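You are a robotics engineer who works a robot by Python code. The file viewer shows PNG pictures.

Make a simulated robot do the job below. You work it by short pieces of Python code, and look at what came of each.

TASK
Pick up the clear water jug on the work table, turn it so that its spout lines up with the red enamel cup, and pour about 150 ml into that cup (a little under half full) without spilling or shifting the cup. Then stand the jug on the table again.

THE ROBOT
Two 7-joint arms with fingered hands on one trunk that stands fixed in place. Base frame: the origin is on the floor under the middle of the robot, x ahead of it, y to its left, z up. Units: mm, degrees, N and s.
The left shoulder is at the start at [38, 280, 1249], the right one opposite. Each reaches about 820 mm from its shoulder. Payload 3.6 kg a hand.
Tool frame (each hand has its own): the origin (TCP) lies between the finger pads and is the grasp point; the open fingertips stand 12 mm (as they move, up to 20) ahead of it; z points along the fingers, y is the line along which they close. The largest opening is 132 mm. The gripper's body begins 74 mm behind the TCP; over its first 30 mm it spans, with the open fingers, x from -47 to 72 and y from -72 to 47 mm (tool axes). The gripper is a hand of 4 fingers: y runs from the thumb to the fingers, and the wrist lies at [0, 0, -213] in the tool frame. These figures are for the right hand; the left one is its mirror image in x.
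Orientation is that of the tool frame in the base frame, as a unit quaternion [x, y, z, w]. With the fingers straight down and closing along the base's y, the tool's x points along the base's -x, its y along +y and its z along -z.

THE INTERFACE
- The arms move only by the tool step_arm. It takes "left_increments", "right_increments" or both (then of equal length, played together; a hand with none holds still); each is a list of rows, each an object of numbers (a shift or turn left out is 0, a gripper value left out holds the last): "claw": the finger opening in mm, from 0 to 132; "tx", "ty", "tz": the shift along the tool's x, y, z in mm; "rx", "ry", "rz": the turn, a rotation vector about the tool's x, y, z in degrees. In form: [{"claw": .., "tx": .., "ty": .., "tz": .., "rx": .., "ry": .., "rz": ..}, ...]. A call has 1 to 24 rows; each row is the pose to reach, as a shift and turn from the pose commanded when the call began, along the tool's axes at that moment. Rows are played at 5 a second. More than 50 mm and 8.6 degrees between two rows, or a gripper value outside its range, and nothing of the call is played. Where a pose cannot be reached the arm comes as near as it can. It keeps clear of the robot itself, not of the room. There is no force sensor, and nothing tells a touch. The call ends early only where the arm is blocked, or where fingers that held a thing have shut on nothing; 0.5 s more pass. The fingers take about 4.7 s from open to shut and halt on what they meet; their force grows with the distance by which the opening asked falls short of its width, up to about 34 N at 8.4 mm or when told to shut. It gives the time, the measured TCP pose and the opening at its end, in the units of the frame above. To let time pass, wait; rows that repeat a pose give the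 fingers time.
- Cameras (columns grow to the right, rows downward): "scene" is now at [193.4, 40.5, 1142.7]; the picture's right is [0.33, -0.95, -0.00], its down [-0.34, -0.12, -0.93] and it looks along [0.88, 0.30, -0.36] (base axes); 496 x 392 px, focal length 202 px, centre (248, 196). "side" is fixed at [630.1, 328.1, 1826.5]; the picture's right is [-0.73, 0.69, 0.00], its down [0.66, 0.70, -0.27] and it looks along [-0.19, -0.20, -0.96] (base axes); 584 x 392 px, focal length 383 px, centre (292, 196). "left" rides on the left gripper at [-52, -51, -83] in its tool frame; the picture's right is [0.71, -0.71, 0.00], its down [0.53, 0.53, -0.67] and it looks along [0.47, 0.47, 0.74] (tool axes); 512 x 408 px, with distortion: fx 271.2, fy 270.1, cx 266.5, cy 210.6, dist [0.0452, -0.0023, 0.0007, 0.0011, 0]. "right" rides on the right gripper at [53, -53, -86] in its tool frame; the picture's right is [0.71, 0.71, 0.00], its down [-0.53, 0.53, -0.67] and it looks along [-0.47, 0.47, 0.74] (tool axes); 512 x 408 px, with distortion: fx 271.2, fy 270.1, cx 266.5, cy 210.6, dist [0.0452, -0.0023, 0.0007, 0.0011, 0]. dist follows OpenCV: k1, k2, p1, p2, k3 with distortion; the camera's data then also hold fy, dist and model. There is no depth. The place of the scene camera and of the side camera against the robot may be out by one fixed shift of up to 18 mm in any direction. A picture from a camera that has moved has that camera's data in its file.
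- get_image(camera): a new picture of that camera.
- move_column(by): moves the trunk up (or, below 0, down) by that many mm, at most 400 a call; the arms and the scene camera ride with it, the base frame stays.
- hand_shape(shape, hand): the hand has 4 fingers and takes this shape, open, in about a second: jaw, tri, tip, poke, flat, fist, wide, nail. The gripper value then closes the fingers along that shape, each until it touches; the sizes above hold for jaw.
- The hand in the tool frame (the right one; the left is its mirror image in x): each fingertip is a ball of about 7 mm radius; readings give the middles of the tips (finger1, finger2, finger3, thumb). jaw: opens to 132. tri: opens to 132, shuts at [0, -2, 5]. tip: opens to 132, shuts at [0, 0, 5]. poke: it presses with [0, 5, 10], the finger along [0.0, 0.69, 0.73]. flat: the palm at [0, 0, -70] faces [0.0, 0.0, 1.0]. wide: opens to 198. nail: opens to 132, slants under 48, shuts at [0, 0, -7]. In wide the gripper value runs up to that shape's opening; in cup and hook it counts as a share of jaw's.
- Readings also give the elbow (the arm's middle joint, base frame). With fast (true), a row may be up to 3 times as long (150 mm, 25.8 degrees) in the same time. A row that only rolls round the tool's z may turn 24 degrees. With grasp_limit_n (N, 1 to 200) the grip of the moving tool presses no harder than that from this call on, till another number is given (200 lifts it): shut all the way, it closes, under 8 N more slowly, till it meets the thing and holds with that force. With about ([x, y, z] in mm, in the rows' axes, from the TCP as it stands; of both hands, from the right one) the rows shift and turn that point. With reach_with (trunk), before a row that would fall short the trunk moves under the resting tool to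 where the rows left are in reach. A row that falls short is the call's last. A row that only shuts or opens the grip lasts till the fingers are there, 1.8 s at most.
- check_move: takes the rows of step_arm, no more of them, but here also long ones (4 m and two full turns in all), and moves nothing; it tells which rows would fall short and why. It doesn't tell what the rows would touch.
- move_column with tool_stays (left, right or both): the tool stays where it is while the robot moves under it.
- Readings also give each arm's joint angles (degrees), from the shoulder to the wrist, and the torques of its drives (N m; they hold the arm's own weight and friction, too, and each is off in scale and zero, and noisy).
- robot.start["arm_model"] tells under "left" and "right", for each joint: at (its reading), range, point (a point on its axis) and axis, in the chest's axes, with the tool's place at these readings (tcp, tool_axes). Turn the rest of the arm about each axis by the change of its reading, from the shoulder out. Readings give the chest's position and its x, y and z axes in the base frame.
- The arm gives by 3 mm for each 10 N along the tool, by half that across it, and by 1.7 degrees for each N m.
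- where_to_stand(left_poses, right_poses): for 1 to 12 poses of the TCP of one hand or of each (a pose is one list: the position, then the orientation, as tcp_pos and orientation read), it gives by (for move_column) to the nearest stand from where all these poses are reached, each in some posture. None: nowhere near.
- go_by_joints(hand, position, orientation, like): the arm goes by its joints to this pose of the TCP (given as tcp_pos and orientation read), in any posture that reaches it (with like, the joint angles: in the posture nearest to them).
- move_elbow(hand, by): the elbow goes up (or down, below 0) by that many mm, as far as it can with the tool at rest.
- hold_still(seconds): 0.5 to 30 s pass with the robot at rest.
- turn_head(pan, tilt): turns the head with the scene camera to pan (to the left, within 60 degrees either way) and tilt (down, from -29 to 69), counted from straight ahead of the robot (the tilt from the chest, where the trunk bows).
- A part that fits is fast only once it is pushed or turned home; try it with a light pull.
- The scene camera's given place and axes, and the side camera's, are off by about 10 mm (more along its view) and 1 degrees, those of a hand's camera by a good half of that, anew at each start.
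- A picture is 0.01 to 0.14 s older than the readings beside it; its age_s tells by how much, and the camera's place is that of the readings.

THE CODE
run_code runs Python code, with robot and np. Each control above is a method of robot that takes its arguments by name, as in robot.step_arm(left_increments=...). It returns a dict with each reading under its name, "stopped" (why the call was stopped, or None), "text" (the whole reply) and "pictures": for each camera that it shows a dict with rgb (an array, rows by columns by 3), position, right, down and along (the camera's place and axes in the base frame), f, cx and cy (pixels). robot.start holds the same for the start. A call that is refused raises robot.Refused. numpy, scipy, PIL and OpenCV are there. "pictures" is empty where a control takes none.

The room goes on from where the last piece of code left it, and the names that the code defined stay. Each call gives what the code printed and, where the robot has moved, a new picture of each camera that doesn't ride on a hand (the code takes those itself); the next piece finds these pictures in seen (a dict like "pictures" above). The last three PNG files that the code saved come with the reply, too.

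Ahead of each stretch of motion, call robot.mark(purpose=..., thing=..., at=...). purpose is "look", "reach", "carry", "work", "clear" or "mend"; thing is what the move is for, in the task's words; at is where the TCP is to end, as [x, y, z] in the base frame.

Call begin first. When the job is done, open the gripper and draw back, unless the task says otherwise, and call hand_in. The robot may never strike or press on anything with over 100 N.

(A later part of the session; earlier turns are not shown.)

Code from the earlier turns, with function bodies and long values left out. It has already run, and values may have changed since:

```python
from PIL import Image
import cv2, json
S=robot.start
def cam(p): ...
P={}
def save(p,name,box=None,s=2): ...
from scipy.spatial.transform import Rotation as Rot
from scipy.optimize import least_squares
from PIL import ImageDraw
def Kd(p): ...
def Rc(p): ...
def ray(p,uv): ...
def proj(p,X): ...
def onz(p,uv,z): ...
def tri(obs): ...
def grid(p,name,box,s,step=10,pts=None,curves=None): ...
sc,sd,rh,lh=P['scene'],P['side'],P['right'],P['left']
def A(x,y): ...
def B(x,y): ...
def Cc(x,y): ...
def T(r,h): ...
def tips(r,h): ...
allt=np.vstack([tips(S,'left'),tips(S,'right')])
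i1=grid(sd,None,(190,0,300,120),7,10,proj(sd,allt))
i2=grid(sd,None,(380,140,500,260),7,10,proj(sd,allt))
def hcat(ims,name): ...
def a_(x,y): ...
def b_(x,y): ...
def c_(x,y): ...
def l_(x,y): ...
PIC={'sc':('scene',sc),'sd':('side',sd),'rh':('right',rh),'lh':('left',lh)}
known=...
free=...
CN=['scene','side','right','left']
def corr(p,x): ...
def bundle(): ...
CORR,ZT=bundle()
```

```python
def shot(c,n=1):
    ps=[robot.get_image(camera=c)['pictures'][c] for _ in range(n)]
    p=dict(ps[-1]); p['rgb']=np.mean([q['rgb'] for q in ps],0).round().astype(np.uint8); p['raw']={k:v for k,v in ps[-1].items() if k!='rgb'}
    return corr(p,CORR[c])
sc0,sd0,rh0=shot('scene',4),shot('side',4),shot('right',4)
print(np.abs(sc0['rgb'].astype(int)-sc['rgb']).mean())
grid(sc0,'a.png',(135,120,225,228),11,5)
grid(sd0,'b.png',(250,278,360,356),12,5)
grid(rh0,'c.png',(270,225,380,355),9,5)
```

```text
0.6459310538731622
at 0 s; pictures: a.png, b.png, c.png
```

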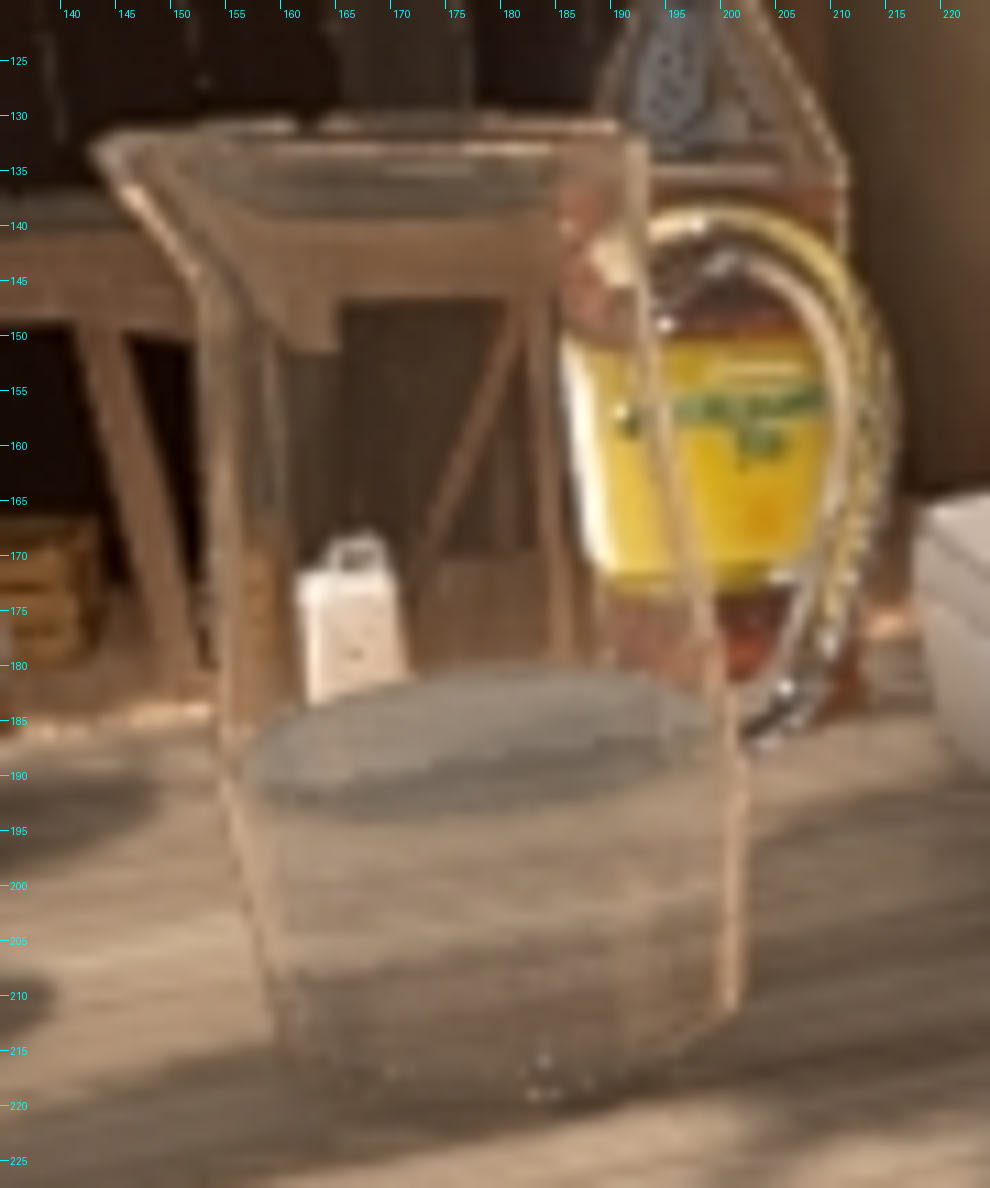

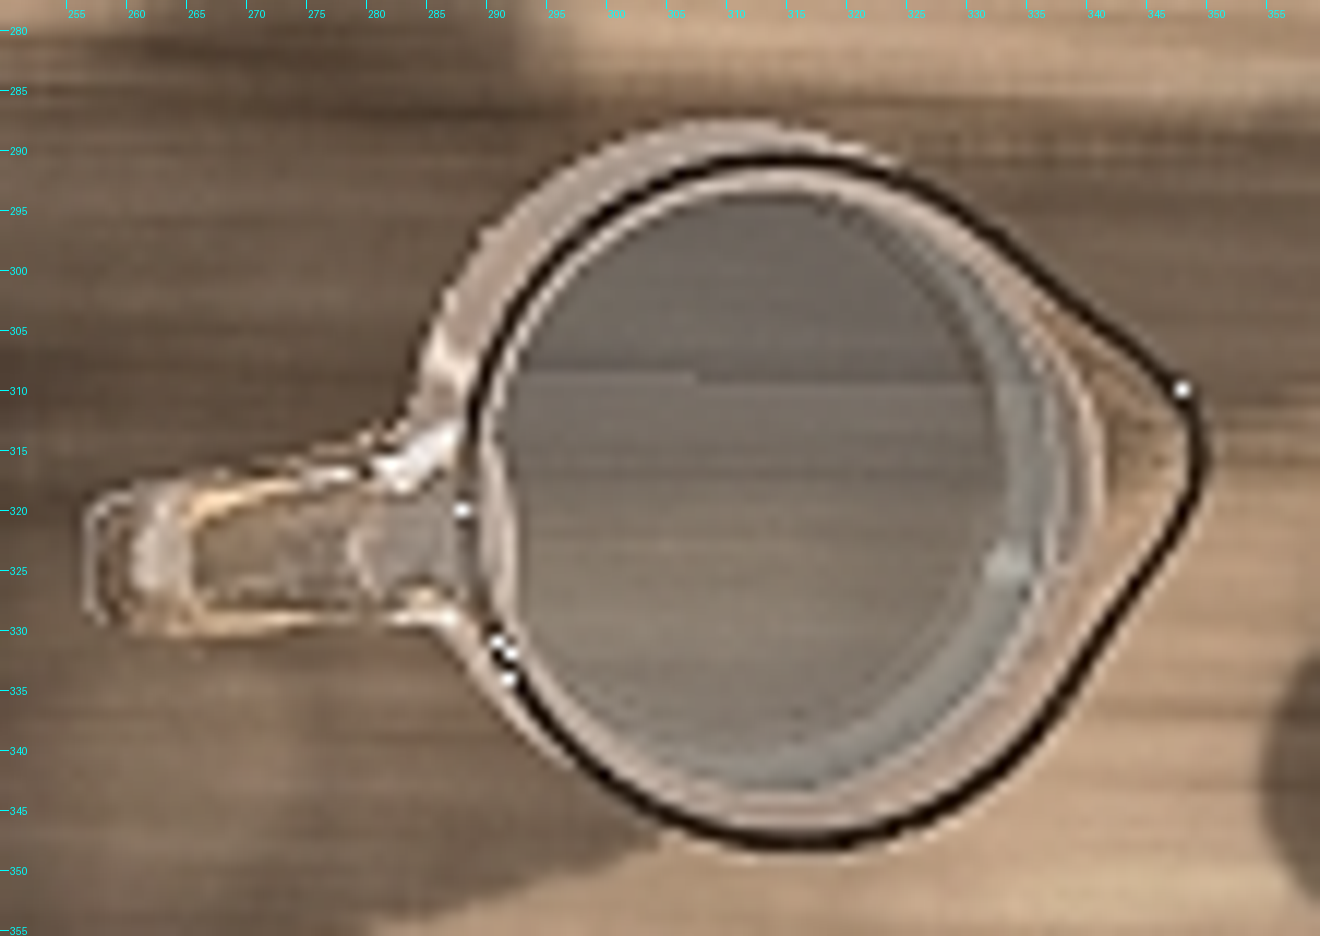

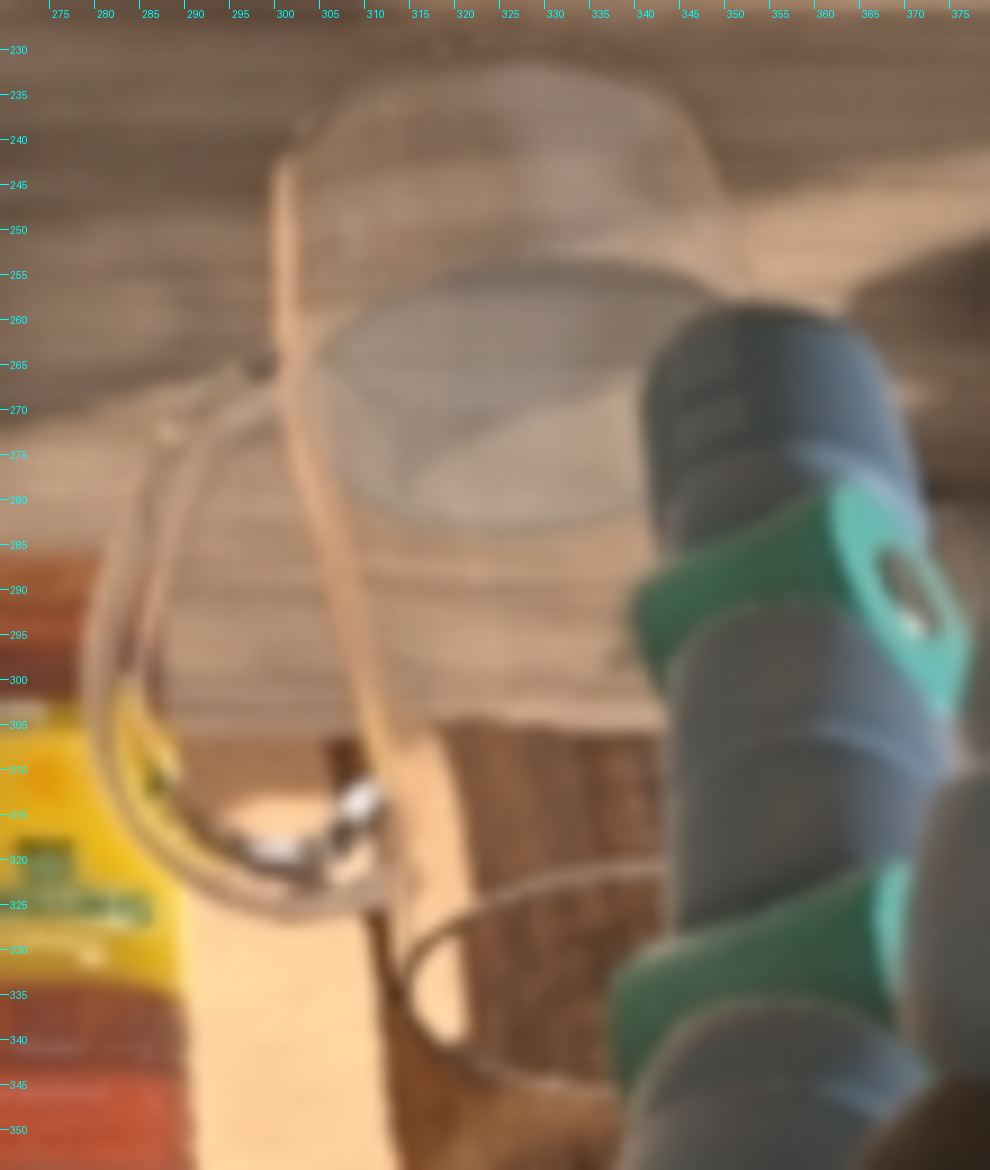

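```python
def px(box,s): return lambda x,y:(box[0]+x/s-.5,box[1]+y/s-.5)
fa=px((135,120),11);fb=px((250,278),12);fc=px((270,225),9)
def circ(pts):
    pts=np.array(pts)[:,:2]
    s=least_squares(lambda x:np.hypot(*(pts-x[:2]).T)-x[2],np.r_[pts.mean(0),50]); return s.x.round(1),s.fun.std().round(2)
rim=[(780,160),(680,178),(600,222),(530,290),(485,380),(470,470),(480,590),(530,705),(600,780),(700,832),(800,845),(900,828),(1000,770),(870,170)]
for z in(1085,1089,1093):
    print(z,circ([onz(sd0,fb(*q),z) for q in rim]),circ([onz(rh0,fc(*q),z) for q in[(660,867),(560,880),(480,908),(420,955),(407,990),(430,1040),(500,1075),(600,1088)]]))
wat_a=[(243,775),(300,718),(400,683),(530,668),(640,680),(712,722),(660,772),(560,803),(420,822),(300,812)]
wat_c=[(318,390),(350,320),(430,280),(560,258),(660,272),(340,470),(400,518),(480,536),(600,522)]
for z in(945,950,955,960):
    print('water',z,circ([onz(sc0,fa(*q),z) for q in wat_a]),circ([onz(rh0,fc(*q),z) for q in wat_c]))
JC=circ([onz(sd0,fb(*q),1089) for q in rim])[0][:2]
print('spout',[ (onz(sd0,fb(*q),1089)[:2]-JC).round(1) for q in[(1198,455),(1210,455)]])
print('handle',[ (onz(sd0,fb(*q),1030)[:2]-JC).round(1) for q in[(85,563),(170,483),(170,636)]])
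def sil(p,uv,C):
    o,v=ray(p,uv); t=((C-o[:2])@v[:2])/(v[:2]@v[:2]); X=o+t*v; return round(X[2]-ZT,1),round(np.linalg.norm(X[:2]-C),1)
print('R',[sil(sc0,fa(*q),JC) for q in[(648,150),(650,250),(662,360),(690,500),(720,630),(742,740),(750,830),(748,920),(742,1005)]])
print('L',[sil(sc0,fa(*q),JC) for q in[(195,300),(200,420),(208,560),(215,700),(222,790),(245,900),(275,1030)]])
print('rh',[sil(rh0,fc(*q),JC) for q in[(275,170),(272,260),(276,350),(287,450),(315,550),(345,670),(372,780),(390,900),(398,990)]])
```

```text
1085 (array([611. , 378.8,  49.2]), np.float64(0.23)) (array([615.9, 384.1,  49.8]), np.float64(0.37))
1089 (array([611.1, 378.5,  48.9]), np.float64(0.23)) (array([611.4, 375.9,  48.9]), np.float64(0.36))
1093 (array([611.2, 378.2,  48.6]), np.float64(0.23)) (array([606.8, 367.8,  48. ]), np.float64(0.35))
water 945 (array([623.8, 390.6,  56.6]), np.float64(1.79)) (array([615.1, 384.4,  56.1]), np.float64(1.58))
water 950 (array([611.7, 380.9,  55.1]), np.float64(1.74)) (array([611.6, 378.2,  55.3]), np.float64(1.56))
water 955 (array([599.6, 371.1,  53.5]), np.float64(1.69)) (array([608.1, 371.9,  54.5]), np.float64(1.54))
water 960 (array([587.6, 361.4,  51.9]), np.float64(1.64)) (array([604.7, 365.7,  53.8]), np.float64(1.52))
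spout [array([-48.4,  37.5]), array([-49.8,  38.7])]
handle [array([ 89.1, -66.3]), array([ 70.9, -66. ]), array([ 86.6, -48.7])]
R [(np.float64(206.0), np.float64(49.1)), (np.float64(184.1), np.float64(47.6)), (np.float64(159.3), np.float64(48.1)), (np.float64(126.3), np.float64(51.8)), (np.float64(94.1), np.float64(56.2)), (np.float64(65.7), np.float64(59.4)), (np.float64(41.7), np.float64(59.6)), (np.float64(17.1), np.float64(57.3)), (np.float64(-6.8), np.float64(54.0))]
L [(np.float64(176.7), np.float64(49.0)), (np.float64(151.1), np.float64(51.8)), (np.float64(120.1), np.float64(54.9)), (np.float64(87.8), np.float64(58.3)), (np.float64(66.3), np.float64(60.0)), (np.float64(38.5), np.float64(59.1)), (np.float64(3.9), np.float64(57.4))]
rh [(np.float64(-11.9), np.float64(56.5)), (np.float64(19.0), np.float64(60.0)), (np.float64(47.8), np.float64(61.5)), (np.float64(77.6), np.float64(61.6)), (np.float64(105.3), np.float64(57.7)), (np.float64(136.0), np.float64(54.2)), (np.float64(161.9), np.float64(51.4)), (np.float64(188.0), np.float64(50.9)), (np.float64(206.3), np.float64(51.7))]
at 0 s; pictures: none, as the robot has not moved
```

```python
lh0=shot('left',2)
pL,RL=T(S,'left')
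def onplane(p,uv,n,d):
    o,v=ray(p,uv); n=np.array(n,float); return o+v*(d-o@n)/(v@n)
print('f1 joints from scene (tool frame)')
for uv,hw in[((53.5,20.3),9),((68.3,48.8),8),((74.3,66),0)]:
    print(RL.inv().apply(onplane(sc0,uv,[0,1,0],376.2-hw)-pL).round(1))
print('tri',[ (RL.inv().apply(tri([(sc0,a),(lh0,l_(*b))])[0]-pL).round(1),tri([(sc0,a),(lh0,l_(*b))])[1]) for a,b in[((53.5,20.3),(402,538)),((68.3,48.8),(400,328))]])
print('cam in tool',RL.inv().apply(lh0['position']-pL))
JC=np.array([611.3,378.0]); PSI0=143.0
sdir=np.array([np.cos(np.radians(PSI0)),np.sin(np.radians(PSI0)),0]); ndir=np.array([-sdir[1],sdir[0],0])
def jp(p,uv):
    X=onplane(p,uv,ndir,ndir[:2]@JC); return round((X[:2]-JC)@sdir[:2],1),round(X[2]-ZT,1)
print('handle mid',np.array([jp(sc0,fa(*q)) for q in[(660,255),(720,232),(800,260),(850,330),(868,420),(850,540),(820,640),(790,710),(750,738)]]).tolist())
print('spout',np.array([jp(sc0,fa(*q)) for q in[(90,150),(130,210),(165,255),(195,300)]]).tolist())
for n,uv,z in[('cashbox corner',b_(412,488),955),('cashbox corner',b_(66,482),955),('edge',b_(129,77),880),('edge',b_(850,98),880),('bowl l',b_(1005,345),947),('basin',b_(958,680),1010),('basin',b_(1180,463),1010),('basin',b_(1440,680),1010),('cup handle',b_(392,72),940)]:
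    print(n,onz(sd0,uv,z).round())
grid(sc0,'a.png',(262,192,334,260),14,5)
grid(rh0,'b.png',(205,118,277,204),12,5)
grid(sd0,'c.png',(210,168,266,230),16,5)
```

```text
f1 joints from scene (tool frame)
[-57.3  -9.  -39.3]
[-66.5  -8.  -12.5]
[-73.9   0.    5. ]
tri [(array([-57.5,  -8.7, -39.4]), [0.0, 0.0]), (array([-67.1,  -7.1, -12.8]), [0.0, 0.0])]
cam in tool [-61.67977502 -56.96338461 -90.97537761]
handle mid [[-52.2, 181.0], [-67.4, 185.5], [-87.2, 177.8], [-99.4, 160.0], [-102.9, 137.1], [-96.1, 106.8], [-86.0, 81.6], [-76.5, 64.1], [-65.0, 58.5]]
spout [[65.2, 208.7], [59.6, 196.6], [54.4, 187.2], [50.1, 177.7]]
cashbox corner [722. 264. 955.]
cashbox corner [898.  92. 955.]
edge [ 686. -159.  880.]
edge [251. 273. 880.]
bowl l [334. 488. 947.]
basin [ 538.  596. 1010.]
basin [ 329.  609. 1010.]
basin [ 312.  808. 1010.]
cup handle [526.  12. 940.]
at 0 s; pictures: a.png, b.png, c.png
```

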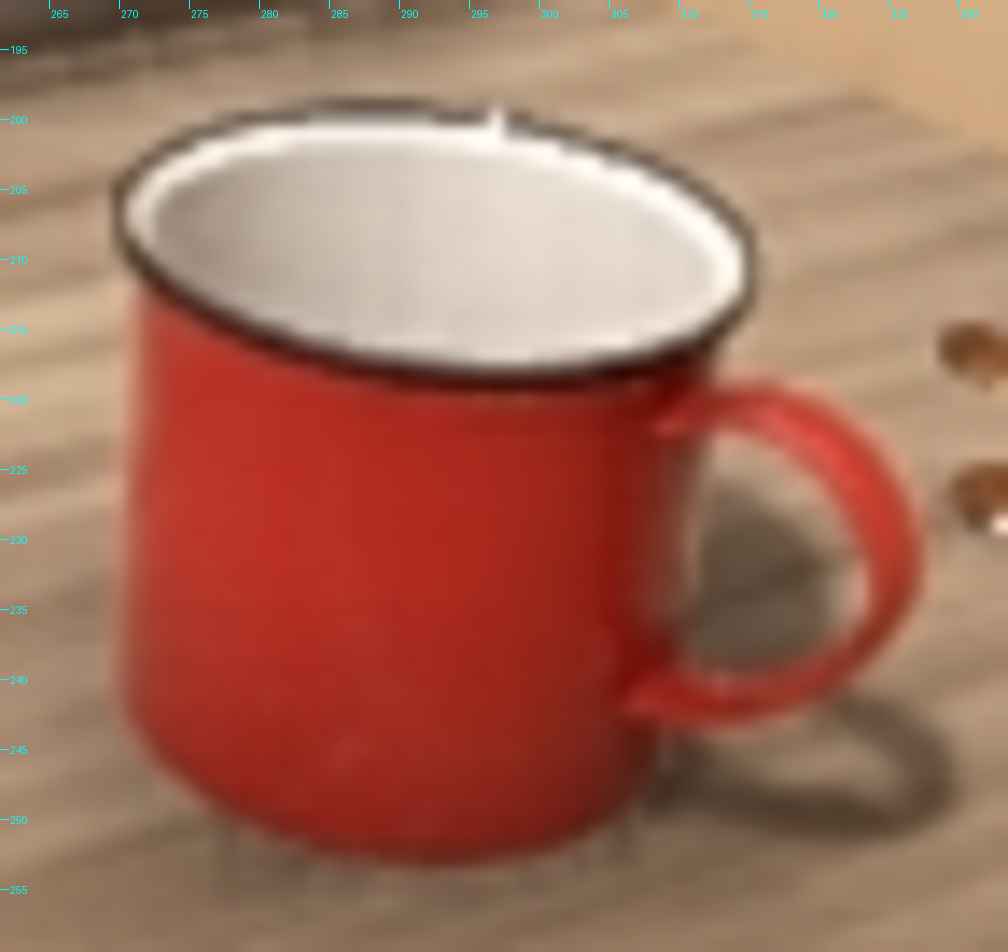

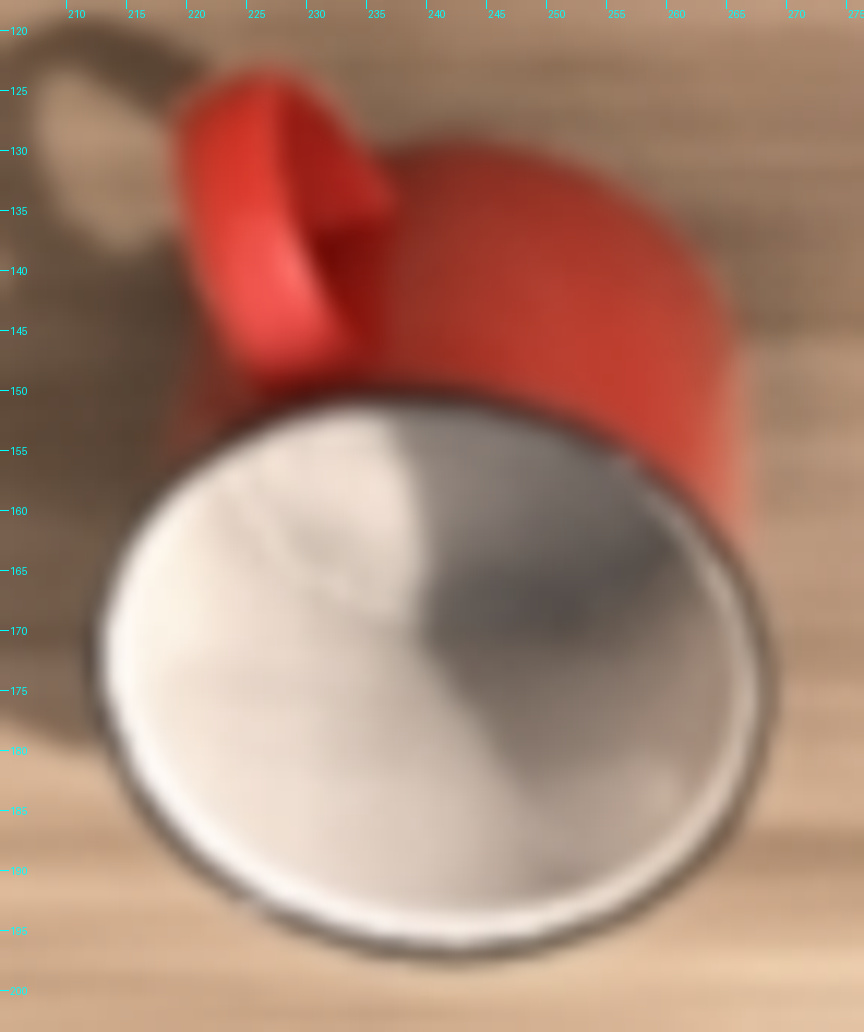

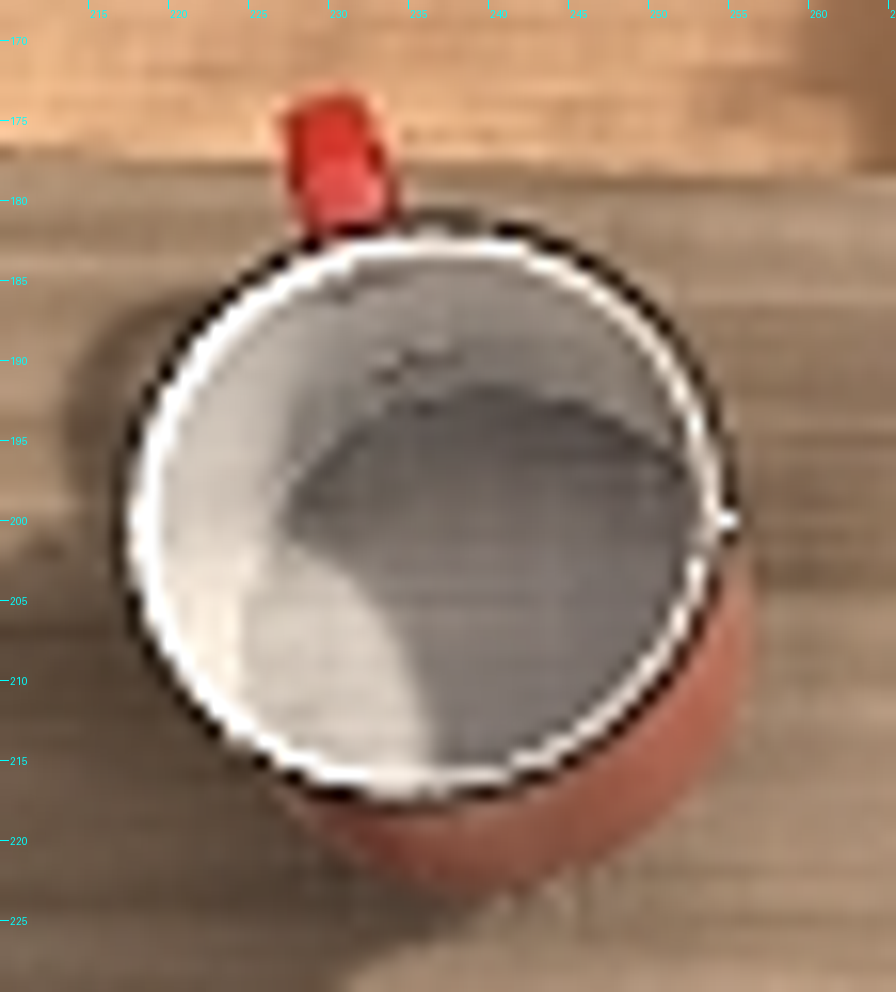

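```python
ga=px((262,192),14);gb=px((205,118),12);gc=px((210,168),16)
cr_a=[(117,210),(150,152),(240,115),(370,103),(520,120),(650,160),(735,215),(755,270),(715,338),(620,372),(500,381),(370,366),(240,325),(150,272)]
cr_b=[(94,660),(130,530),(220,440),(370,395),(520,410),(650,475),(740,575),(768,690),(735,820),(630,920),(460,960),(300,930),(180,850),(112,750)]
cr_c=[(120,520),(160,370),(270,260),(430,222),(570,250),(690,360),(724,480),(700,630),(600,750),(420,806),(260,760),(150,650)]
for z in (955,957.5,960): print(z,circ([onz(sc0,ga(*q),z) for q in cr_a]),circ([onz(rh0,gb(*q),z) for q in cr_b]),circ([onz(sd0,gc(*q),z) for q in cr_c]))
CC=np.array([558.5,73.5])
print([sil(sc0,ga(*q),CC) for q in[(137,320),(125,500),(115,680),(712,380),(685,570),(662,740)]])
# jug inner model
from scipy.interpolate import PchipInterpolator as PI
Rout=PI([0,5,20,40,58,75,95,125,155,178,195,209],[54,56,58,59.4,59.8,59.2,57,53.2,49.8,48.3,48.8,50.2])
def jugvox(wall=3.2,bot=6,d=1.5):
    x,y,z=np.meshgrid(np.arange(-60,66,d)+d/2,np.arange(0,60,d)+d/2,np.arange(bot,209,d)+d/2,indexing='ij')
    ph=np.arctan2(y,x); r=np.hypot(x,y)
    Rin=Rout(z)-wall+13.5*np.clip((z-175)/34,0,1)**1.3*np.exp(-(ph/0.42)**2)
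    m=r<Rin; return x[m],z[m],2*d**3/1000
vx,vz,dv=jugvox()
def Vh(h): return np.clip((h-vz)/1.5+.5,0,1).sum()*dv
def Vt(t,head=0):
    t=np.radians(t); return ((vz-209)*np.cos(t)-(vx-61)*np.sin(t)<head).sum()*dv
print('V0',Vh(70),Vh(55),Vh(209)); print([(t,round(Vt(t))) for t in range(60,86,2)])
AM=S['arm_model']['left']
def fk(q,chest=S):
    Rm=np.eye(3);t=np.zeros(3);pts=[]
    for i in range(7):
        p=np.array(AM['point'][i]);a=np.array(AM['axis'][i]);pts.append(Rm@p+t)
        Ri=Rot.from_rotvec(a/np.linalg.norm(a)*np.radians(q[i]-AM['at'][i])).as_matrix()
        t=t+Rm@(p-Ri@p);Rm=Rm@Ri
    Cx=np.array(chest['chest axes']).T;c=np.array(chest['chest position'])
    return Cx@(Rm@np.array(AM['tcp'])+t)+c,Rot.from_matrix(Cx@Rm@np.array(AM['tool_axes']).T),np.array(pts)@Cx.T+c
print(fk(AM['at'])[0],fk(AM['at'])[1].as_quat(),fk(AM['at'])[2][3])
rng=np.array(AM['range'])
def ik(p,R,q0,w=0.02):
    def f(q):
        a,b,_=fk(q); return np.r_[a-p,(b*R.inv()).as_rotvec()*300,(q-q0)*w]
    s=least_squares(f,np.clip(q0,rng[:,0]+.01,rng[:,1]-.01),bounds=(rng[:,0],rng[:,1])); return s.x,np.linalg.norm(s.fun[:6])
def Rside(head,roll=0,pitch=0):
    a=np.array([1,0,0.]);u=np.array([0,0,1.]);l=np.cross(u,a)
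    R0=Rot.from_matrix(np.c_[(-u-l)/2**.5,(-u+l)/2**.5,a])
    return Rot.from_euler('z',head,degrees=True)*Rot.from_euler('y',pitch,degrees=True)*R0*Rot.from_euler('z',roll,degrees=True)
from scipy.spatial.transform import Slerp
def hv(a): return np.array([np.cos(np.radians(a)),np.sin(np.radians(a)),0])
for roll in (0,90):
    G=np.r_[JC,ZT+105]-15*hv(48)
    keys=[(pL,RL),(G-90*hv(48),Rside(48,roll)),(G,Rside(48,roll)),(np.array([520,240,1040.]),Rside(-25,roll)),(np.array([440,105,1040.]),Rside(-100,roll)),(np.array([425,100,1020.]),Rside(-100,roll-78))]
    q=np.array(AM['at']);print('roll',roll)
    for (p0,R0),(p1,R1) in zip(keys,keys[1:]):
        sl=Slerp([0,1],Rot.concatenate([R0,R1]))
        for k in range(1,9):
            q,e=ik(p0+(p1-p0)*k/8,sl(k/8),q)
            if k%4==0: print(q.round(),round(e,1),fk(q)[2][3].round(),fk(q)[2][5].round())
```

```text
955 (array([569.2,  75.4,  46. ]), np.float64(0.82)) (array([562.4,  76.6,  44. ]), np.float64(0.28)) (array([559.2,  73.8,  43.8]), np.float64(0.4))
957.5 (array([563.6,  74.9,  45.3]), np.float64(0.81)) (array([561. ,  75.6,  43.6]), np.float64(0.27)) (array([559.4,  74.6,  43.7]), np.float64(0.4))
960 (array([558.1,  74.3,  44.6]), np.float64(0.8)) (array([559.6,  74.6,  43.3]), np.float64(0.27)) (array([559.6,  75.3,  43.6]), np.float64(0.39))
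[(np.float64(62.4), np.float64(41.0)), (np.float64(32.7), np.float64(41.2)), (np.float64(1.5), np.float64(41.2)), (np.float64(63.1), np.float64(38.8)), (np.float64(32.9), np.float64(38.8)), (np.float64(4.4), np.float64(38.9))]
V0 623.277 472.57199999999995 1697.4337500000001
[(60, 877), (62, 796), (64, 713), (66, 630), (68, 548), (70, 468), (72, 393), (74, 322), (76, 253), (78, 193), (80, 137), (82, 88), (84, 48)]
[ 346.49618  376.63349 1194.80401] [-4.49983311e-04  9.99999899e-01  1.93492692e-06 -2.25959025e-08] [ 167.04162  564.66983 1280.13406]
roll 0
[  41.   68.  -37.  140. -146.  101.   12.] 0.0 [ 189.  546. 1175.] [ 295.  282. 1231.]
[  83.   26. -122.   89. -152.  115.  103.] 0.0 [ 349.  319. 1209.] [399. 142. 985.]
[  83.   29. -124.   84. -154.  108.  101.] 0.0 [ 347.  334. 1213.] [429. 175. 985.]
[  82.   31. -125.   78. -156.  100.  100.] 0.0 [ 345.  345. 1213.] [459. 209. 985.]
[ 100.   26. -147.  107. -164.   98.  120.] 42.2 [ 352.  298. 1298.] [ 358.  215. 1021.]
[ 115.   12. -147.  126. -164.  102.  127.] 154.2 [ 332.  203. 1355.] [ 277.  160. 1074.]
[ 140.  -23. -147.  141. -164.  109.  155.] 242.5 [ 203.   23. 1362.] [ 183.  152. 1104.]
[ 145.  -23. -142.  141. -164.  115.  156.] 353.5 [ 185.   16. 1374.] [ 174.  138. 1112.]
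[ 142.  -23. -134.  144. -164.  113.  172.] 359.8 [ 190.   16. 1366.] [ 135.  131. 1106.]
[  65.   53.  -95.   85. -164.  -59.   82.] 0.0 [ 283.  466. 1185.] [ 462.  310. 1020.]
roll 90
[  67.   65.  -63.  130. -132.  115.  -19.] 0.0 [ 258.  505. 1239.] [ 341.  228. 1240.]
[  83.   26. -122.   89. -152.  115.   13.] 0.0 [ 349.  319. 1209.] [399. 142. 985.]
[  83.   29. -124.   84. -154.  108.   11.] 0.0 [ 347.  334. 1213.] [429. 175. 985.]
[  82.   31. -125.   78. -156.  100.   10.] 0.0 [ 345.  345. 1213.] [459. 209. 985.]
[ 100.   26. -147.  107. -164.   98.   30.] 42.2 [ 352.  298. 1299.] [ 358.  215. 1021.]
[ 115.   12. -147.  126. -164.  102.   37.] 154.2 [ 332.  203. 1355.] [ 277.  160. 1074.]
[ 140.  -23. -147.  141. -164.  109.   65.] 242.5 [ 203.   23. 1362.] [ 183.  152. 1104.]
[ 145.  -23. -142.  141. -164.  115.   66.] 353.6 [ 185.   16. 1374.] [ 174.  138. 1112.]
[ 145.  -23. -140.  143. -164.  115.  103.] 352.8 [ 183.   16. 1375.] [ 163.  138. 1113.]
[ 145.  -23. -138.  144. -164.  115.  139.] 352.2 [ 183.   15. 1374.] [ 154.  138. 1114.]
at 0 s; pictures: none, as the robot has not moved
```

```python
CC=np.array([559.5,74.7]); ZR=959.5
pts0=fk(AM['at'])[2]; print(pts0.round(1))
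LU=np.linalg.norm(pts0[3]-pts0[1]);LF=np.linalg.norm(pts0[5]-pts0[3]);print(LU,LF)
def wrap(a): return (np.array(a)+180)%360-180
def ikq3(p,R,q3,q0):
    def f(x):
        q=np.r_[x[:2],q3,x[2:]];a,b,_=fk(q); return np.r_[a-p,(b*R.inv()).as_rotvec()*300]
    W=p+R.apply([0,0,-213])
    def g(x):
        q=np.r_[x[:2],q3,x[2],0,0,0]; return fk(q)[2][5]-W
    s0=least_squares(g,[q0[0],q0[1],q0[3]],method='lm')
    best=None
    for w in([-90,80,0],[90,80,0],[170,80,90]):
        s=least_squares(f,np.r_[s0.x,w],method='lm')
        if s.cost<1: break
    q=wrap(np.r_[s.x[:2],q3,s.x[2:]])
    if q[5]<0:q[4:]=wrap([q[4]+180,-q[5],q[6]+180])
    return q,s.cost
G=np.r_[JC,ZT+105]-15*hv(48)
keys=[('pre',G-80*hv(48),Rside(48)),('grasp',G,Rside(48)),('m1',np.array([560,310,1030.]),Rside(10)),('m2',np.array([520,240,1040.]),Rside(-25)),('m3',np.array([480,170,1040.]),Rside(-60)),('up',np.array([440,105,1040.]),Rside(-100)),('pour',np.array([425,100,1020.]),Rside(-100,-72))]
for n,p,R in keys:
    print(n); q=np.array([30,30,0,100,0,0,0.])
    for q3 in(-40,-60,-80,-100,-120,-140):
        q,c=ikq3(p,R,q3,q); print('  ',q.round(),'alt',wrap([q[4]+180,-q[5],q[6]+180]).round(),round(c,1),fk(q)[2][3].round())
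```

```text
[[  21.8  215.1 1240.2]
 [  38.7  280.5 1248.7]
 [  70.1  368.5 1253.8]
 [ 167.   564.7 1280.1]
 [ 237.9  518.  1326.5]
 [ 346.4  376.7 1407.7]
 [ 346.5  376.6 1352.7]]
313.3881295978438 289.4950151836301
pre
   [ 27.  17. -40.  88. 120.  93.  39.] alt [ -60.  -93. -141.] 0.0 [191. 344. 980.]
   [ 39.  28. -60.  88. 139. 107.  51.] alt [ -41. -107. -129.] 0.0 [ 241.  383. 1032.]
   [ 53.  33. -80.  89. 160. 116.  66.] alt [ -20. -116. -114.] 0.0 [ 286.  391. 1090.]
   [  67.   33. -100.   89. -178.  118.   83.] alt [   2. -118.  -97.] 0.0 [ 321.  373. 1149.]
   [  81.   28. -120.   88. -156.  114.  101.] alt [  24. -114.  -79.] 0.0 [ 346.  330. 1204.]
   [  93.   17. -140.   88. -133.  104.  116.] alt [  47. -104.  -64.] 0.0 [ 355.  261. 1247.]
grasp
   [ 34.  24. -40.  78. 129.  87.  46.] alt [ -51.  -87. -134.] 0.0 [ 222.  374. 1011.]
   [ 44.  33. -60.  78. 146.  97.  57.] alt [ -34.  -97. -123.] 0.0 [ 257.  402. 1059.]
   [ 55.  37. -80.  79. 164. 102.  69.] alt [ -16. -102. -111.] 0.0 [ 289.  407. 1110.]
   [  68.   37. -100.   79. -179.  104.   82.] alt [   1. -104.  -98.] 0.0 [ 318.  392. 1159.]
   [  79.   33. -120.   78. -161.  102.   96.] alt [  19. -102.  -84.] 0.0 [ 340.  358. 1203.]
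   [  89.   24. -140.   78. -142.   95.  109.] alt [ 38. -95. -71.] 0.0 [ 354.  304. 1237.]
m1
   [ 20.  44. -40. 112. 139.  60.  40.] alt [ -41.  -60. -140.] 0.0 [ 147.  479. 1028.]
   [ 34.  55. -60. 112. 143.  71.  55.] alt [ -37.  -71. -125.] 0.0 [ 191.  507. 1092.]
   [ 49.  59. -80. 113. 147.  79.  67.] alt [ -33.  -79. -113.] 0.0 [ 229.  508. 1148.]
   [-117.  169. -100.  -81.  -28.   70.   88.] alt [152. -70. -92.] 0.0 [ 240.  472. 1209.]
   [-104.  173. -120.  -81.  -17.   75.   99.] alt [163. -75. -81.] 0.0 [ 272.  435. 1257.]
   [ -93. -179. -140.  -81.   -5.   77.  113.] alt [175. -77. -67.] 0.0 [ 298.  373. 1296.]
m2
   [ 17.  57. -40. 117. 136.  24.  52.] alt [ -44.  -24. -128.] 0.0 [ 120.  530. 1072.]
   [ 31.  66. -60. 118. 126.  35.  72.] alt [ -54.  -35. -108.] 0.0 [ 158.  547. 1131.]
   [ 46.  70. -80. 118. 124.  45.  83.] alt [-56. -45. -97.] 0.0 [ 191.  545. 1178.]
   [  62.   70. -100.  118.  123.   54.   91.] alt [-57. -54. -89.] 0.0 [ 222.  533. 1218.]
   [  77.   66. -120.  118.  125.   64.   99.] alt [-55. -64. -81.] 0.0 [ 256.  507. 1257.]
   [  91.   57. -140.  117.  129.   76.  108.] alt [-51. -76. -72.] 0.0 [ 294.  460. 1296.]
m3
   [  22.   57.  -40.  107.  -18.   19. -151.] alt [162. -19.  29.] 0.0 [ 144.  526. 1081.]
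   [ 35.  65. -60. 107.  31.  21. 167.] alt [-149.  -21.  -13.] 0.0 [ 175.  541. 1138.]
   [ 50.  69. -80. 108.  56.  29. 147.] alt [-124.  -29.  -33.] 0.0 [ 203.  539. 1184.]
   [  64.   69. -100.  108.   70.   38.  138.] alt [-110.  -38.  -42.] 0.0 [ 231.  527. 1224.]
   [  79.   65. -120.  107.   80.   49.  134.] alt [-100.  -49.  -46.] 0.0 [ 261.  502. 1262.]
   [  92.   57. -140.  107.   89.   63.  132.] alt [-91. -63. -48.] 0.0 [ 295.  459. 1298.]
up
   [  36.   41.  -40.   83.  -35.   67. -136.] alt [145. -67.  44.] 0.0 [ 224.  453. 1063.]
   [  47.   49.  -60.   83.  -15.   61. -150.] alt [165. -61.  30.] 0.0 [ 247.  473. 1115.]
   [  58.   53.  -80.   84.    3.   59. -164.] alt [-177.  -59.   16.] 0.0 [ 270.  474. 1164.]
   [  71.   53. -100.   84.   21.   62. -177.] alt [-159.  -62.    3.] 0.0 [ 293.  461. 1209.]
   [  83.   49. -120.   83.   38.   68.  172.] alt [-142.  -68.   -8.] 0.0 [ 315.  432. 1249.]
   [  93.   41. -140.   83.   55.   78.  162.] alt [-125.  -78.  -18.] 0.0 [ 335.  385. 1282.]
pour
   [ 33.  40. -40.  84. -37.  66. -66.] alt [143. -66. 114.] 0.0 [ 212.  452. 1050.]
   [ 44.  49. -60.  85. -17.  59. -80.] alt [163. -59. 100.] 0.0 [ 238.  474. 1103.]
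   [ 56.  53. -80.  85.   3.  58. -94.] alt [-177.  -58.   86.] 0.0 [ 264.  475. 1152.]
   [  68.   53. -100.   85.   21.   60. -107.] alt [-159.  -60.   73.] 0.0 [ 290.  461. 1196.]
   [  80.   49. -120.   85.   38.   66. -119.] alt [-142.  -66.   61.] 0.0 [ 314.  432. 1237.]
   [  91.   40. -140.   84.   55.   76. -129.] alt [-125.  -76.   51.] 0.0 [ 337.  384. 1270.]
at 0 s; pictures: none, as the robot has not moved
```

```python
def handsph(r=105,left=True):
    L=[]
    zt=min(5,-77+np.sqrt(91**2-(r-35)**2))
    for d in([1,0],[0,1],[-1,0],[0,-1]):
        for s in np.linspace(0,1,6):
            rr=35+(r-35)*s; L.append([d[0]*rr,d[1]*rr,-77+(zt+77)*s,10-3*s])
    for z in(-110,-140,-175):L.append([0,0,z,48])
    L.append([0,0,-213,60]);sx=-1 if left else 1
    L.append([sx*62,-60,-100,25]);L.append([sx*40,-40,-120,20])
    return np.array(L,float)
def dcyl(X,c,r,z0,z1):
    a=np.hypot(X[:,0]-c[0],X[:,1]-c[1])-r;b=np.maximum(X[:,2]-z1,z0-X[:,2])
    return np.where((a<0)&(b<0),np.maximum(a,b),np.hypot(np.maximum(a,0),np.maximum(b,0)))
HND=np.array([[-52.2,181],[-67.4,185.5],[-87.2,177.8],[-100,160],[-104,137.1],[-97,106.8],[-86,81.6],[-76.5,64.1],[-65,58.5]])
def dists(X,r,jug=True):
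    o={}
    if jug:
        h=np.clip(X[:,2]-ZT,0,209); o['jug']=dcyl(X,JC,Rout(h),ZT,ZT+209)
        H=np.r_[JC,ZT]+HND[:,:1]*sdir+HND[:,1:]*np.array([0,0,1.]); o['handle']=np.linalg.norm(X[:,None]-H,axis=2).min(1)-12
    o['cup']=dcyl(X,CC,45,ZT,960);o['jar']=dcyl(X,(518,525),36,ZT,940);o['bowl']=dcyl(X,(280,539),78,ZT,950);o['basin']=dcyl(X,(450,745),190,ZT,1020)
    e=(X[:,:2]-[686,-159])@np.array([.705,.709]); o['table']=np.hypot(np.maximum(-e,0),np.maximum(X[:,2]-ZT,0))
    u=(X[:,:2]-[722,264])@np.array([.705,.709]);v=(X[:,:2]-[722,264])@np.array([.709,-.705])
    o['box']=np.sqrt(np.maximum(-u,0)**2+np.maximum(-v,0)**2+np.maximum(X[:,2]-965,0)**2)
    o['head']=np.linalg.norm(X-[130,20,1150],axis=1)-90
    return {k:int((v-r).min()) for k,v in o.items()}
def armsph(q,r=105):
    p,R,pts=fk(q);H=handsph(r);X=p+R.apply(H[:,:3])
    F=np.array([pts[3]+(pts[5]-pts[3])*s for s in np.linspace(0,1,6)])
    return np.vstack([X,F]),np.r_[H[:,3],[60]*6]
pR,RR=T(S,'right')
RR2=Rot.from_euler('z',40,degrees=True)*RR
camR=np.array([535,-185,1230.]); pR2=camR-RR2.apply([53,-53,-86]); print(pR2)
def rsph(p,R):
    H=handsph(73,False);return p+R.apply(H[:,:3]),H[:,3]
def dd(A,B): return int((np.linalg.norm(A[0][:,None]-B[0],axis=2)-A[1][:,None]-B[1]).min())
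q0=np.array(AM['at'])
for hd,dist,z,pit in[(20,140,1030,10),(15,150,1060,15)]:
    pp=np.r_[JC,z]-dist*hv(hd);Rp=Rside(hd,0,pit)
    for qi in([55,50,-85,120,-25,-80,-105],[68,50,-100,120,-25,-80,-105]):
        q1,e=ik(pp,Rp,np.array(qi,float));print(hd,pp.round(),q1.round(),e,fk(q1)[2][3].round())
        for s in np.linspace(0,1,9)[1:]:
            q=q0+(q1-q0)*s;p=fk(q)[0];u=(pp-pL)/np.linalg.norm(pp-pL);A_=armsph(q)
            print('   ',p.round(),int(np.linalg.norm(np.cross(p-pL,u))),dists(*A_),dd(A_,rsph(pR,RR)),dd(A_,rsph(pR2,RR2)))
def rows_from(p0,R0,poses,claws=None):
    out=[]
    for i,(p,R) in enumerate(poses):
        t=R0.inv().apply(p-p0);r=(R0.inv()*R).as_rotvec(degrees=True)
        d=dict(zip(['tx','ty','tz','rx','ry','rz'],[round(float(x),3) for x in np.r_[t,r]]))
        if claws is not None and claws[i] is not None:d['claw']=float(claws[i])
        out.append(d)
    return out
print(robot.check_move(right_increments=rows_from(pR,RR,[(pR2,RR2)]))['text'])
```

```text
[ 541.25153319 -110.42974448 1143.89427821]
20 [ 480.  330. 1030.] [  53.   64.  -86.  130.  -19.  -99. -114.] 0.003035323983304757 [ 225.  521. 1174.]
    [ 370.  275. 1166.] 90 {'jug': 161, 'handle': 221, 'cup': 278, 'jar': 250, 'bowl': 219, 'basin': 213, 'table': 256, 'box': 332, 'head': 187} 131 282
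    [ 386.  188. 1168.] 174 {'jug': 163, 'handle': 231, 'cup': 240, 'jar': 284, 'bowl': 244, 'basin': 209, 'table': 223, 'box': 328, 'head': 157} 89 233
    [ 412.  131. 1186.] 233 {'jug': 191, 'handle': 242, 'cup': 180, 'jar': 316, 'bowl': 230, 'basin': 195, 'table': 218, 'box': 310, 'head': 125} 67 207
    [ 451.  113. 1198.] 258 {'jug': 181, 'handle': 239, 'cup': 154, 'jar': 293, 'bowl': 214, 'basin': 182, 'table': 219, 'box': 290, 'head': 141} 56 192
    [ 496.  132. 1186.] 243 {'jug': 169, 'handle': 203, 'cup': 135, 'jar': 274, 'bowl': 189, 'basin': 170, 'table': 202, 'box': 248, 'head': 192} 60 144
    [ 527.  183. 1144.] 190 {'jug': 108, 'handle': 152, 'cup': 132, 'jar': 262, 'bowl': 166, 'basin': 159, 'table': 159, 'box': 203, 'head': 181} 107 151
    [ 524.  253. 1084.] 103 {'jug': 63, 'handle': 138, 'cup': 90, 'jar': 183, 'bowl': 144, 'basin': 148, 'table': 106, 'box': 218, 'head': 161} 158 228
    [ 480.  330. 1030.] 0 {'jug': 107, 'handle': 163, 'cup': 141, 'jar': 123, 'bowl': 123, 'basin': 139, 'table': 73, 'box': 239, 'head': 144} 214 300
20 [ 480.  330. 1030.] [  64.   64.  -99.  130.  -15. -101. -106.] 0.0030504740296510152 [ 248.  510. 1206.]
    [ 369.  272. 1166.] 94 {'jug': 161, 'handle': 221, 'cup': 276, 'jar': 252, 'bowl': 220, 'basin': 215, 'table': 255, 'box': 332, 'head': 185} 128 279
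    [ 384.  182. 1167.] 181 {'jug': 171, 'handle': 237, 'cup': 238, 'jar': 289, 'bowl': 249, 'basin': 213, 'table': 221, 'box': 332, 'head': 149} 84 227
    [ 409.  122. 1183.] 241 {'jug': 201, 'handle': 253, 'cup': 176, 'jar': 319, 'bowl': 239, 'basin': 202, 'table': 213, 'box': 317, 'head': 116} 58 198
    [ 449.  102. 1191.] 265 {'jug': 182, 'handle': 254, 'cup': 145, 'jar': 297, 'bowl': 222, 'basin': 191, 'table': 209, 'box': 299, 'head': 132} 45 182
    [ 495.  119. 1174.] 249 {'jug': 173, 'handle': 206, 'cup': 118, 'jar': 279, 'bowl': 200, 'basin': 182, 'table': 187, 'box': 257, 'head': 183} 60 138
    [ 526.  171. 1129.] 192 {'jug': 97, 'handle': 142, 'cup': 112, 'jar': 268, 'bowl': 177, 'basin': 174, 'table': 142, 'box': 209, 'head': 174} 103 142
    [ 523.  246. 1072.] 102 {'jug': 54, 'handle': 130, 'cup': 82, 'jar': 191, 'bowl': 157, 'basin': 167, 'table': 94, 'box': 222, 'head': 156} 159 223
    [ 480.  330. 1030.] 0 {'jug': 107, 'handle': 163, 'cup': 141, 'jar': 123, 'bowl': 123, 'basin': 159, 'table': 73, 'box': 239, 'head': 144} 214 300
15 [ 466.  339. 1060.] [  57.   74.  -85.  139.  -11.  -91. -115.] 0.004404042422691201 [ 201.  547. 1221.]
    [ 361.  279. 1169.] 89 {'jug': 166, 'handle': 228, 'cup': 284, 'jar': 255, 'bowl': 220, 'basin': 213, 'table': 261, 'box': 340, 'head': 182} 139 289
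    [ 369.  195. 1172.] 171 {'jug': 174, 'handle': 244, 'cup': 257, 'jar': 287, 'bowl': 256, 'basin': 221, 'table': 230, 'box': 345, 'head': 156} 106 237
    [ 386.  138. 1192.] 229 {'jug': 202, 'handle': 258, 'cup': 202, 'jar': 336, 'bowl': 248, 'basin': 213, 'table': 227, 'box': 333, 'head': 114} 88 211
    [ 419.  117. 1209.] 254 {'jug': 206, 'handle': 258, 'cup': 178, 'jar': 316, 'bowl': 237, 'basin': 205, 'table': 232, 'box': 319, 'head': 116} 72 209
    [ 463.  134. 1204.] 242 {'jug': 182, 'handle': 224, 'cup': 161, 'jar': 300, 'bowl': 216, 'basin': 198, 'table': 221, 'box': 282, 'head': 158} 61 176
    [ 498.  183. 1169.] 191 {'jug': 127, 'handle': 171, 'cup': 157, 'jar': 285, 'bowl': 194, 'basin': 189, 'table': 186, 'box': 239, 'head': 184} 87 164
    [ 503.  256. 1114.] 105 {'jug': 88, 'handle': 160, 'cup': 131, 'jar': 192, 'bowl': 176, 'basin': 182, 'table': 138, 'box': 245, 'head': 166} 147 224
    [ 466.  339. 1060.] 0 {'jug': 118, 'handle': 180, 'cup': 164, 'jar': 131, 'bowl': 113, 'basin': 148, 'table': 106, 'box': 267, 'head': 151} 217 308
15 [ 466.  339. 1060.] [  69.   74. -100.  139.  -10.  -92. -107.] 0.0040916981244512865 [ 220.  536. 1253.]
    [ 361.  277. 1168.] 91 {'jug': 166, 'handle': 227, 'cup': 281, 'jar': 257, 'bowl': 220, 'basin': 215, 'table': 261, 'box': 339, 'head': 180} 136 286
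    [ 367.  190. 1169.] 175 {'jug': 179, 'handle': 249, 'cup': 255, 'jar': 289, 'bowl': 261, 'basin': 225, 'table': 228, 'box': 348, 'head': 150} 100 232
    [ 383.  131. 1186.] 235 {'jug': 211, 'handle': 266, 'cup': 198, 'jar': 339, 'bowl': 257, 'basin': 220, 'table': 221, 'box': 337, 'head': 106} 79 201
    [ 417.  107. 1199.] 260 {'jug': 206, 'handle': 268, 'cup': 170, 'jar': 319, 'bowl': 245, 'basin': 215, 'table': 220, 'box': 325, 'head': 106} 60 200
    [ 460.  122. 1191.] 247 {'jug': 196, 'handle': 236, 'cup': 147, 'jar': 303, 'bowl': 224, 'basin': 209, 'table': 206, 'box': 288, 'head': 148} 61 173
    [ 496.  172. 1154.] 193 {'jug': 128, 'handle': 175, 'cup': 141, 'jar': 290, 'bowl': 204, 'basin': 202, 'table': 170, 'box': 243, 'head': 178} 90 158
    [ 501.  249. 1103.] 105 {'jug': 81, 'handle': 153, 'cup': 125, 'jar': 196, 'bowl': 186, 'basin': 197, 'table': 127, 'box': 247, 'head': 162} 144 220
    [ 466.  339. 1060.] 0 {'jug': 118, 'handle': 180, 'cup': 164, 'jar': 131, 'bowl': 113, 'basin': 148, 'table': 106, 'box': 267, 'head': 151} 217 308
every row is in reach
right fingertips at the last pose, as now bent (base frame): [[486.0, -157.0, 1140.0], [494.0, -56.0, 1140.0], [596.0, -65.0, 1140.0], [588.0, -167.0, 1140.0]]
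at 0 s; pictures: scene, side
```

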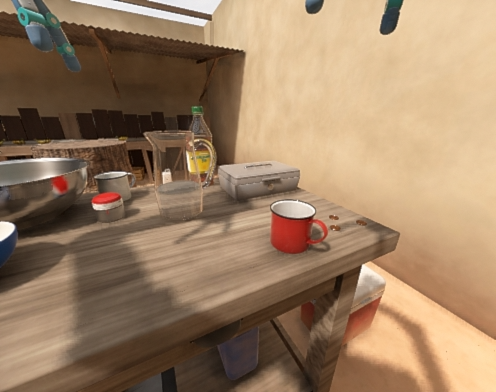

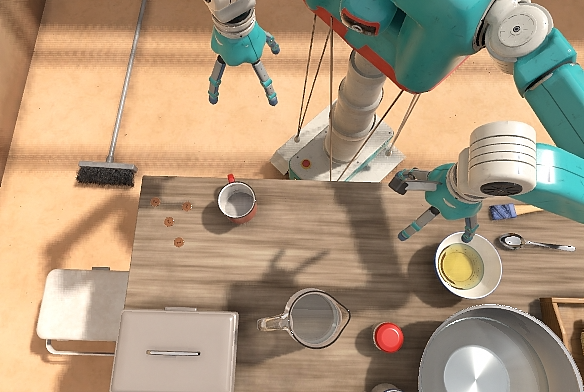

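```python
CMD={'left':(pL,RL),'right':(pR,RR)}; LAST=S
def show(r,h='left'):
    print('t',r['time'],'stopped',r['stopped'])
    for k in('tcp_pos','orientation','width','fingertips','joint angles','joint torques','elbow'): print(' ',k,r[h+'_'+k])
    print('  chest',r['chest position'])
def smooth(n): 
    s=np.arange(1,n+1)/n; return s*s*(3-2*s)
def line(a,b,n):
    sl=Slerp([0,1],Rot.concatenate([a[1],b[1]])); return [(a[0]+(b[0]-a[0])*s,sl(min(s,1))) for s in smooth(n)]
def play(h,poses,claws=None,quiet=False,**kw):
    global LAST
    r=robot.step_arm(**{h+'_increments':rows_from(*CMD[h],poses,claws)},**kw); LAST=r
    CMD[h]=poses[-1] if not r['stopped'] else T(r,h)
    p,R=T(r,h)
    if not quiet: show(r,h)
    print('  err',(p-poses[-1][0]).round(1),(R*poses[-1][1].inv()).as_rotvec(degrees=True).round(2),r['stopped'])
    return r
pR2=np.array([535,-115,1150.])
robot.mark(purpose='look',thing='red enamel cup',at=pR2.tolist())
r=play('right',line(CMD['right'],(pR2,RR2),9))
print(r['text'])
rh1=shot('right',3); grid(rh1,'a.png',(0,0,512,408),3,20)
```

```text
t 2.9 stopped None
  tcp_pos [535.8, -114.8, 1152.8]
  orientation [-0.341, 0.94, 0.0, 0.0]
  width 131.9
  fingertips [[72.2, 0.3, 5.7], [0.2, 71.6, 5.7], [-71.6, -0.4, 5.4], [0.8, -73.4, 5.2]]
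  joint angles [95.1, 34.4, -67.7, 68.6, 96.1, -99.9, -75.3]
  joint torques [16.63, 5.19, 5.28, -0.36, -0.02, -0.17, 0.11]
  elbow [346.4, -329.5, 1312.8]
  chest [3.0, 0.6, 1238.4]
  err [0.8 0.2 2.8] [ 0.07 -0.09 -0.24] None
time: 2.9
left_tcp_pos: [346.6, 376.0, 1193.3]
left_orientation: [0.0, 1.0, 0.0, -0.001]
left_width: 131.8
left_shape: jaw
left_fingertips: [[-72.7, -0.1, 4.8], [0.6, 72.3, 5.5], [72.7, -0.1, 5.4], [-0.6, -72.8, 5.2]]
left_joint angles: [56.5, 83.3, -22.5, 118.0, -71.9, 114.5, -37.4]
left_joint torques: [9.48, 5.68, 4.44, -1.85, -0.12, -0.07, -0.11]
left_elbow: [168.4, 566.3, 1280.8]
right_tcp_pos: [535.8, -114.8, 1152.8]
right_orientation: [-0.341, 0.94, 0.0, 0.0]
right_width: 131.9
right_shape: jaw
right_fingertips: [[72.2, 0.3, 5.7], [0.2, 71.6, 5.7], [-71.6, -0.4, 5.4], [0.8, -73.4, 5.2]]
right_joint angles: [95.1, 34.4, -67.7, 68.6, 96.1, -99.9, -75.3]
right_joint torques: [16.63, 5.19, 5.28, -0.36, -0.02, -0.17, 0.11]
right_elbow: [346.4, -329.5, 1312.8]
right joints allow a turn about the tool's z of: [250.0, -90.0]
trunk travel left (down, up): [-516.0, 160.0]
chest position: [3.0, 0.6, 1238.4]
chest axes: [[1.0, 0.0003, -0.0086], [-0.0003, 1.0, -0.0001], [0.0086, 0.0001, 1.0]]
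head pan, tilt: [19.0, 20.8]
at 3 s; pictures: scene, side, a.png
```

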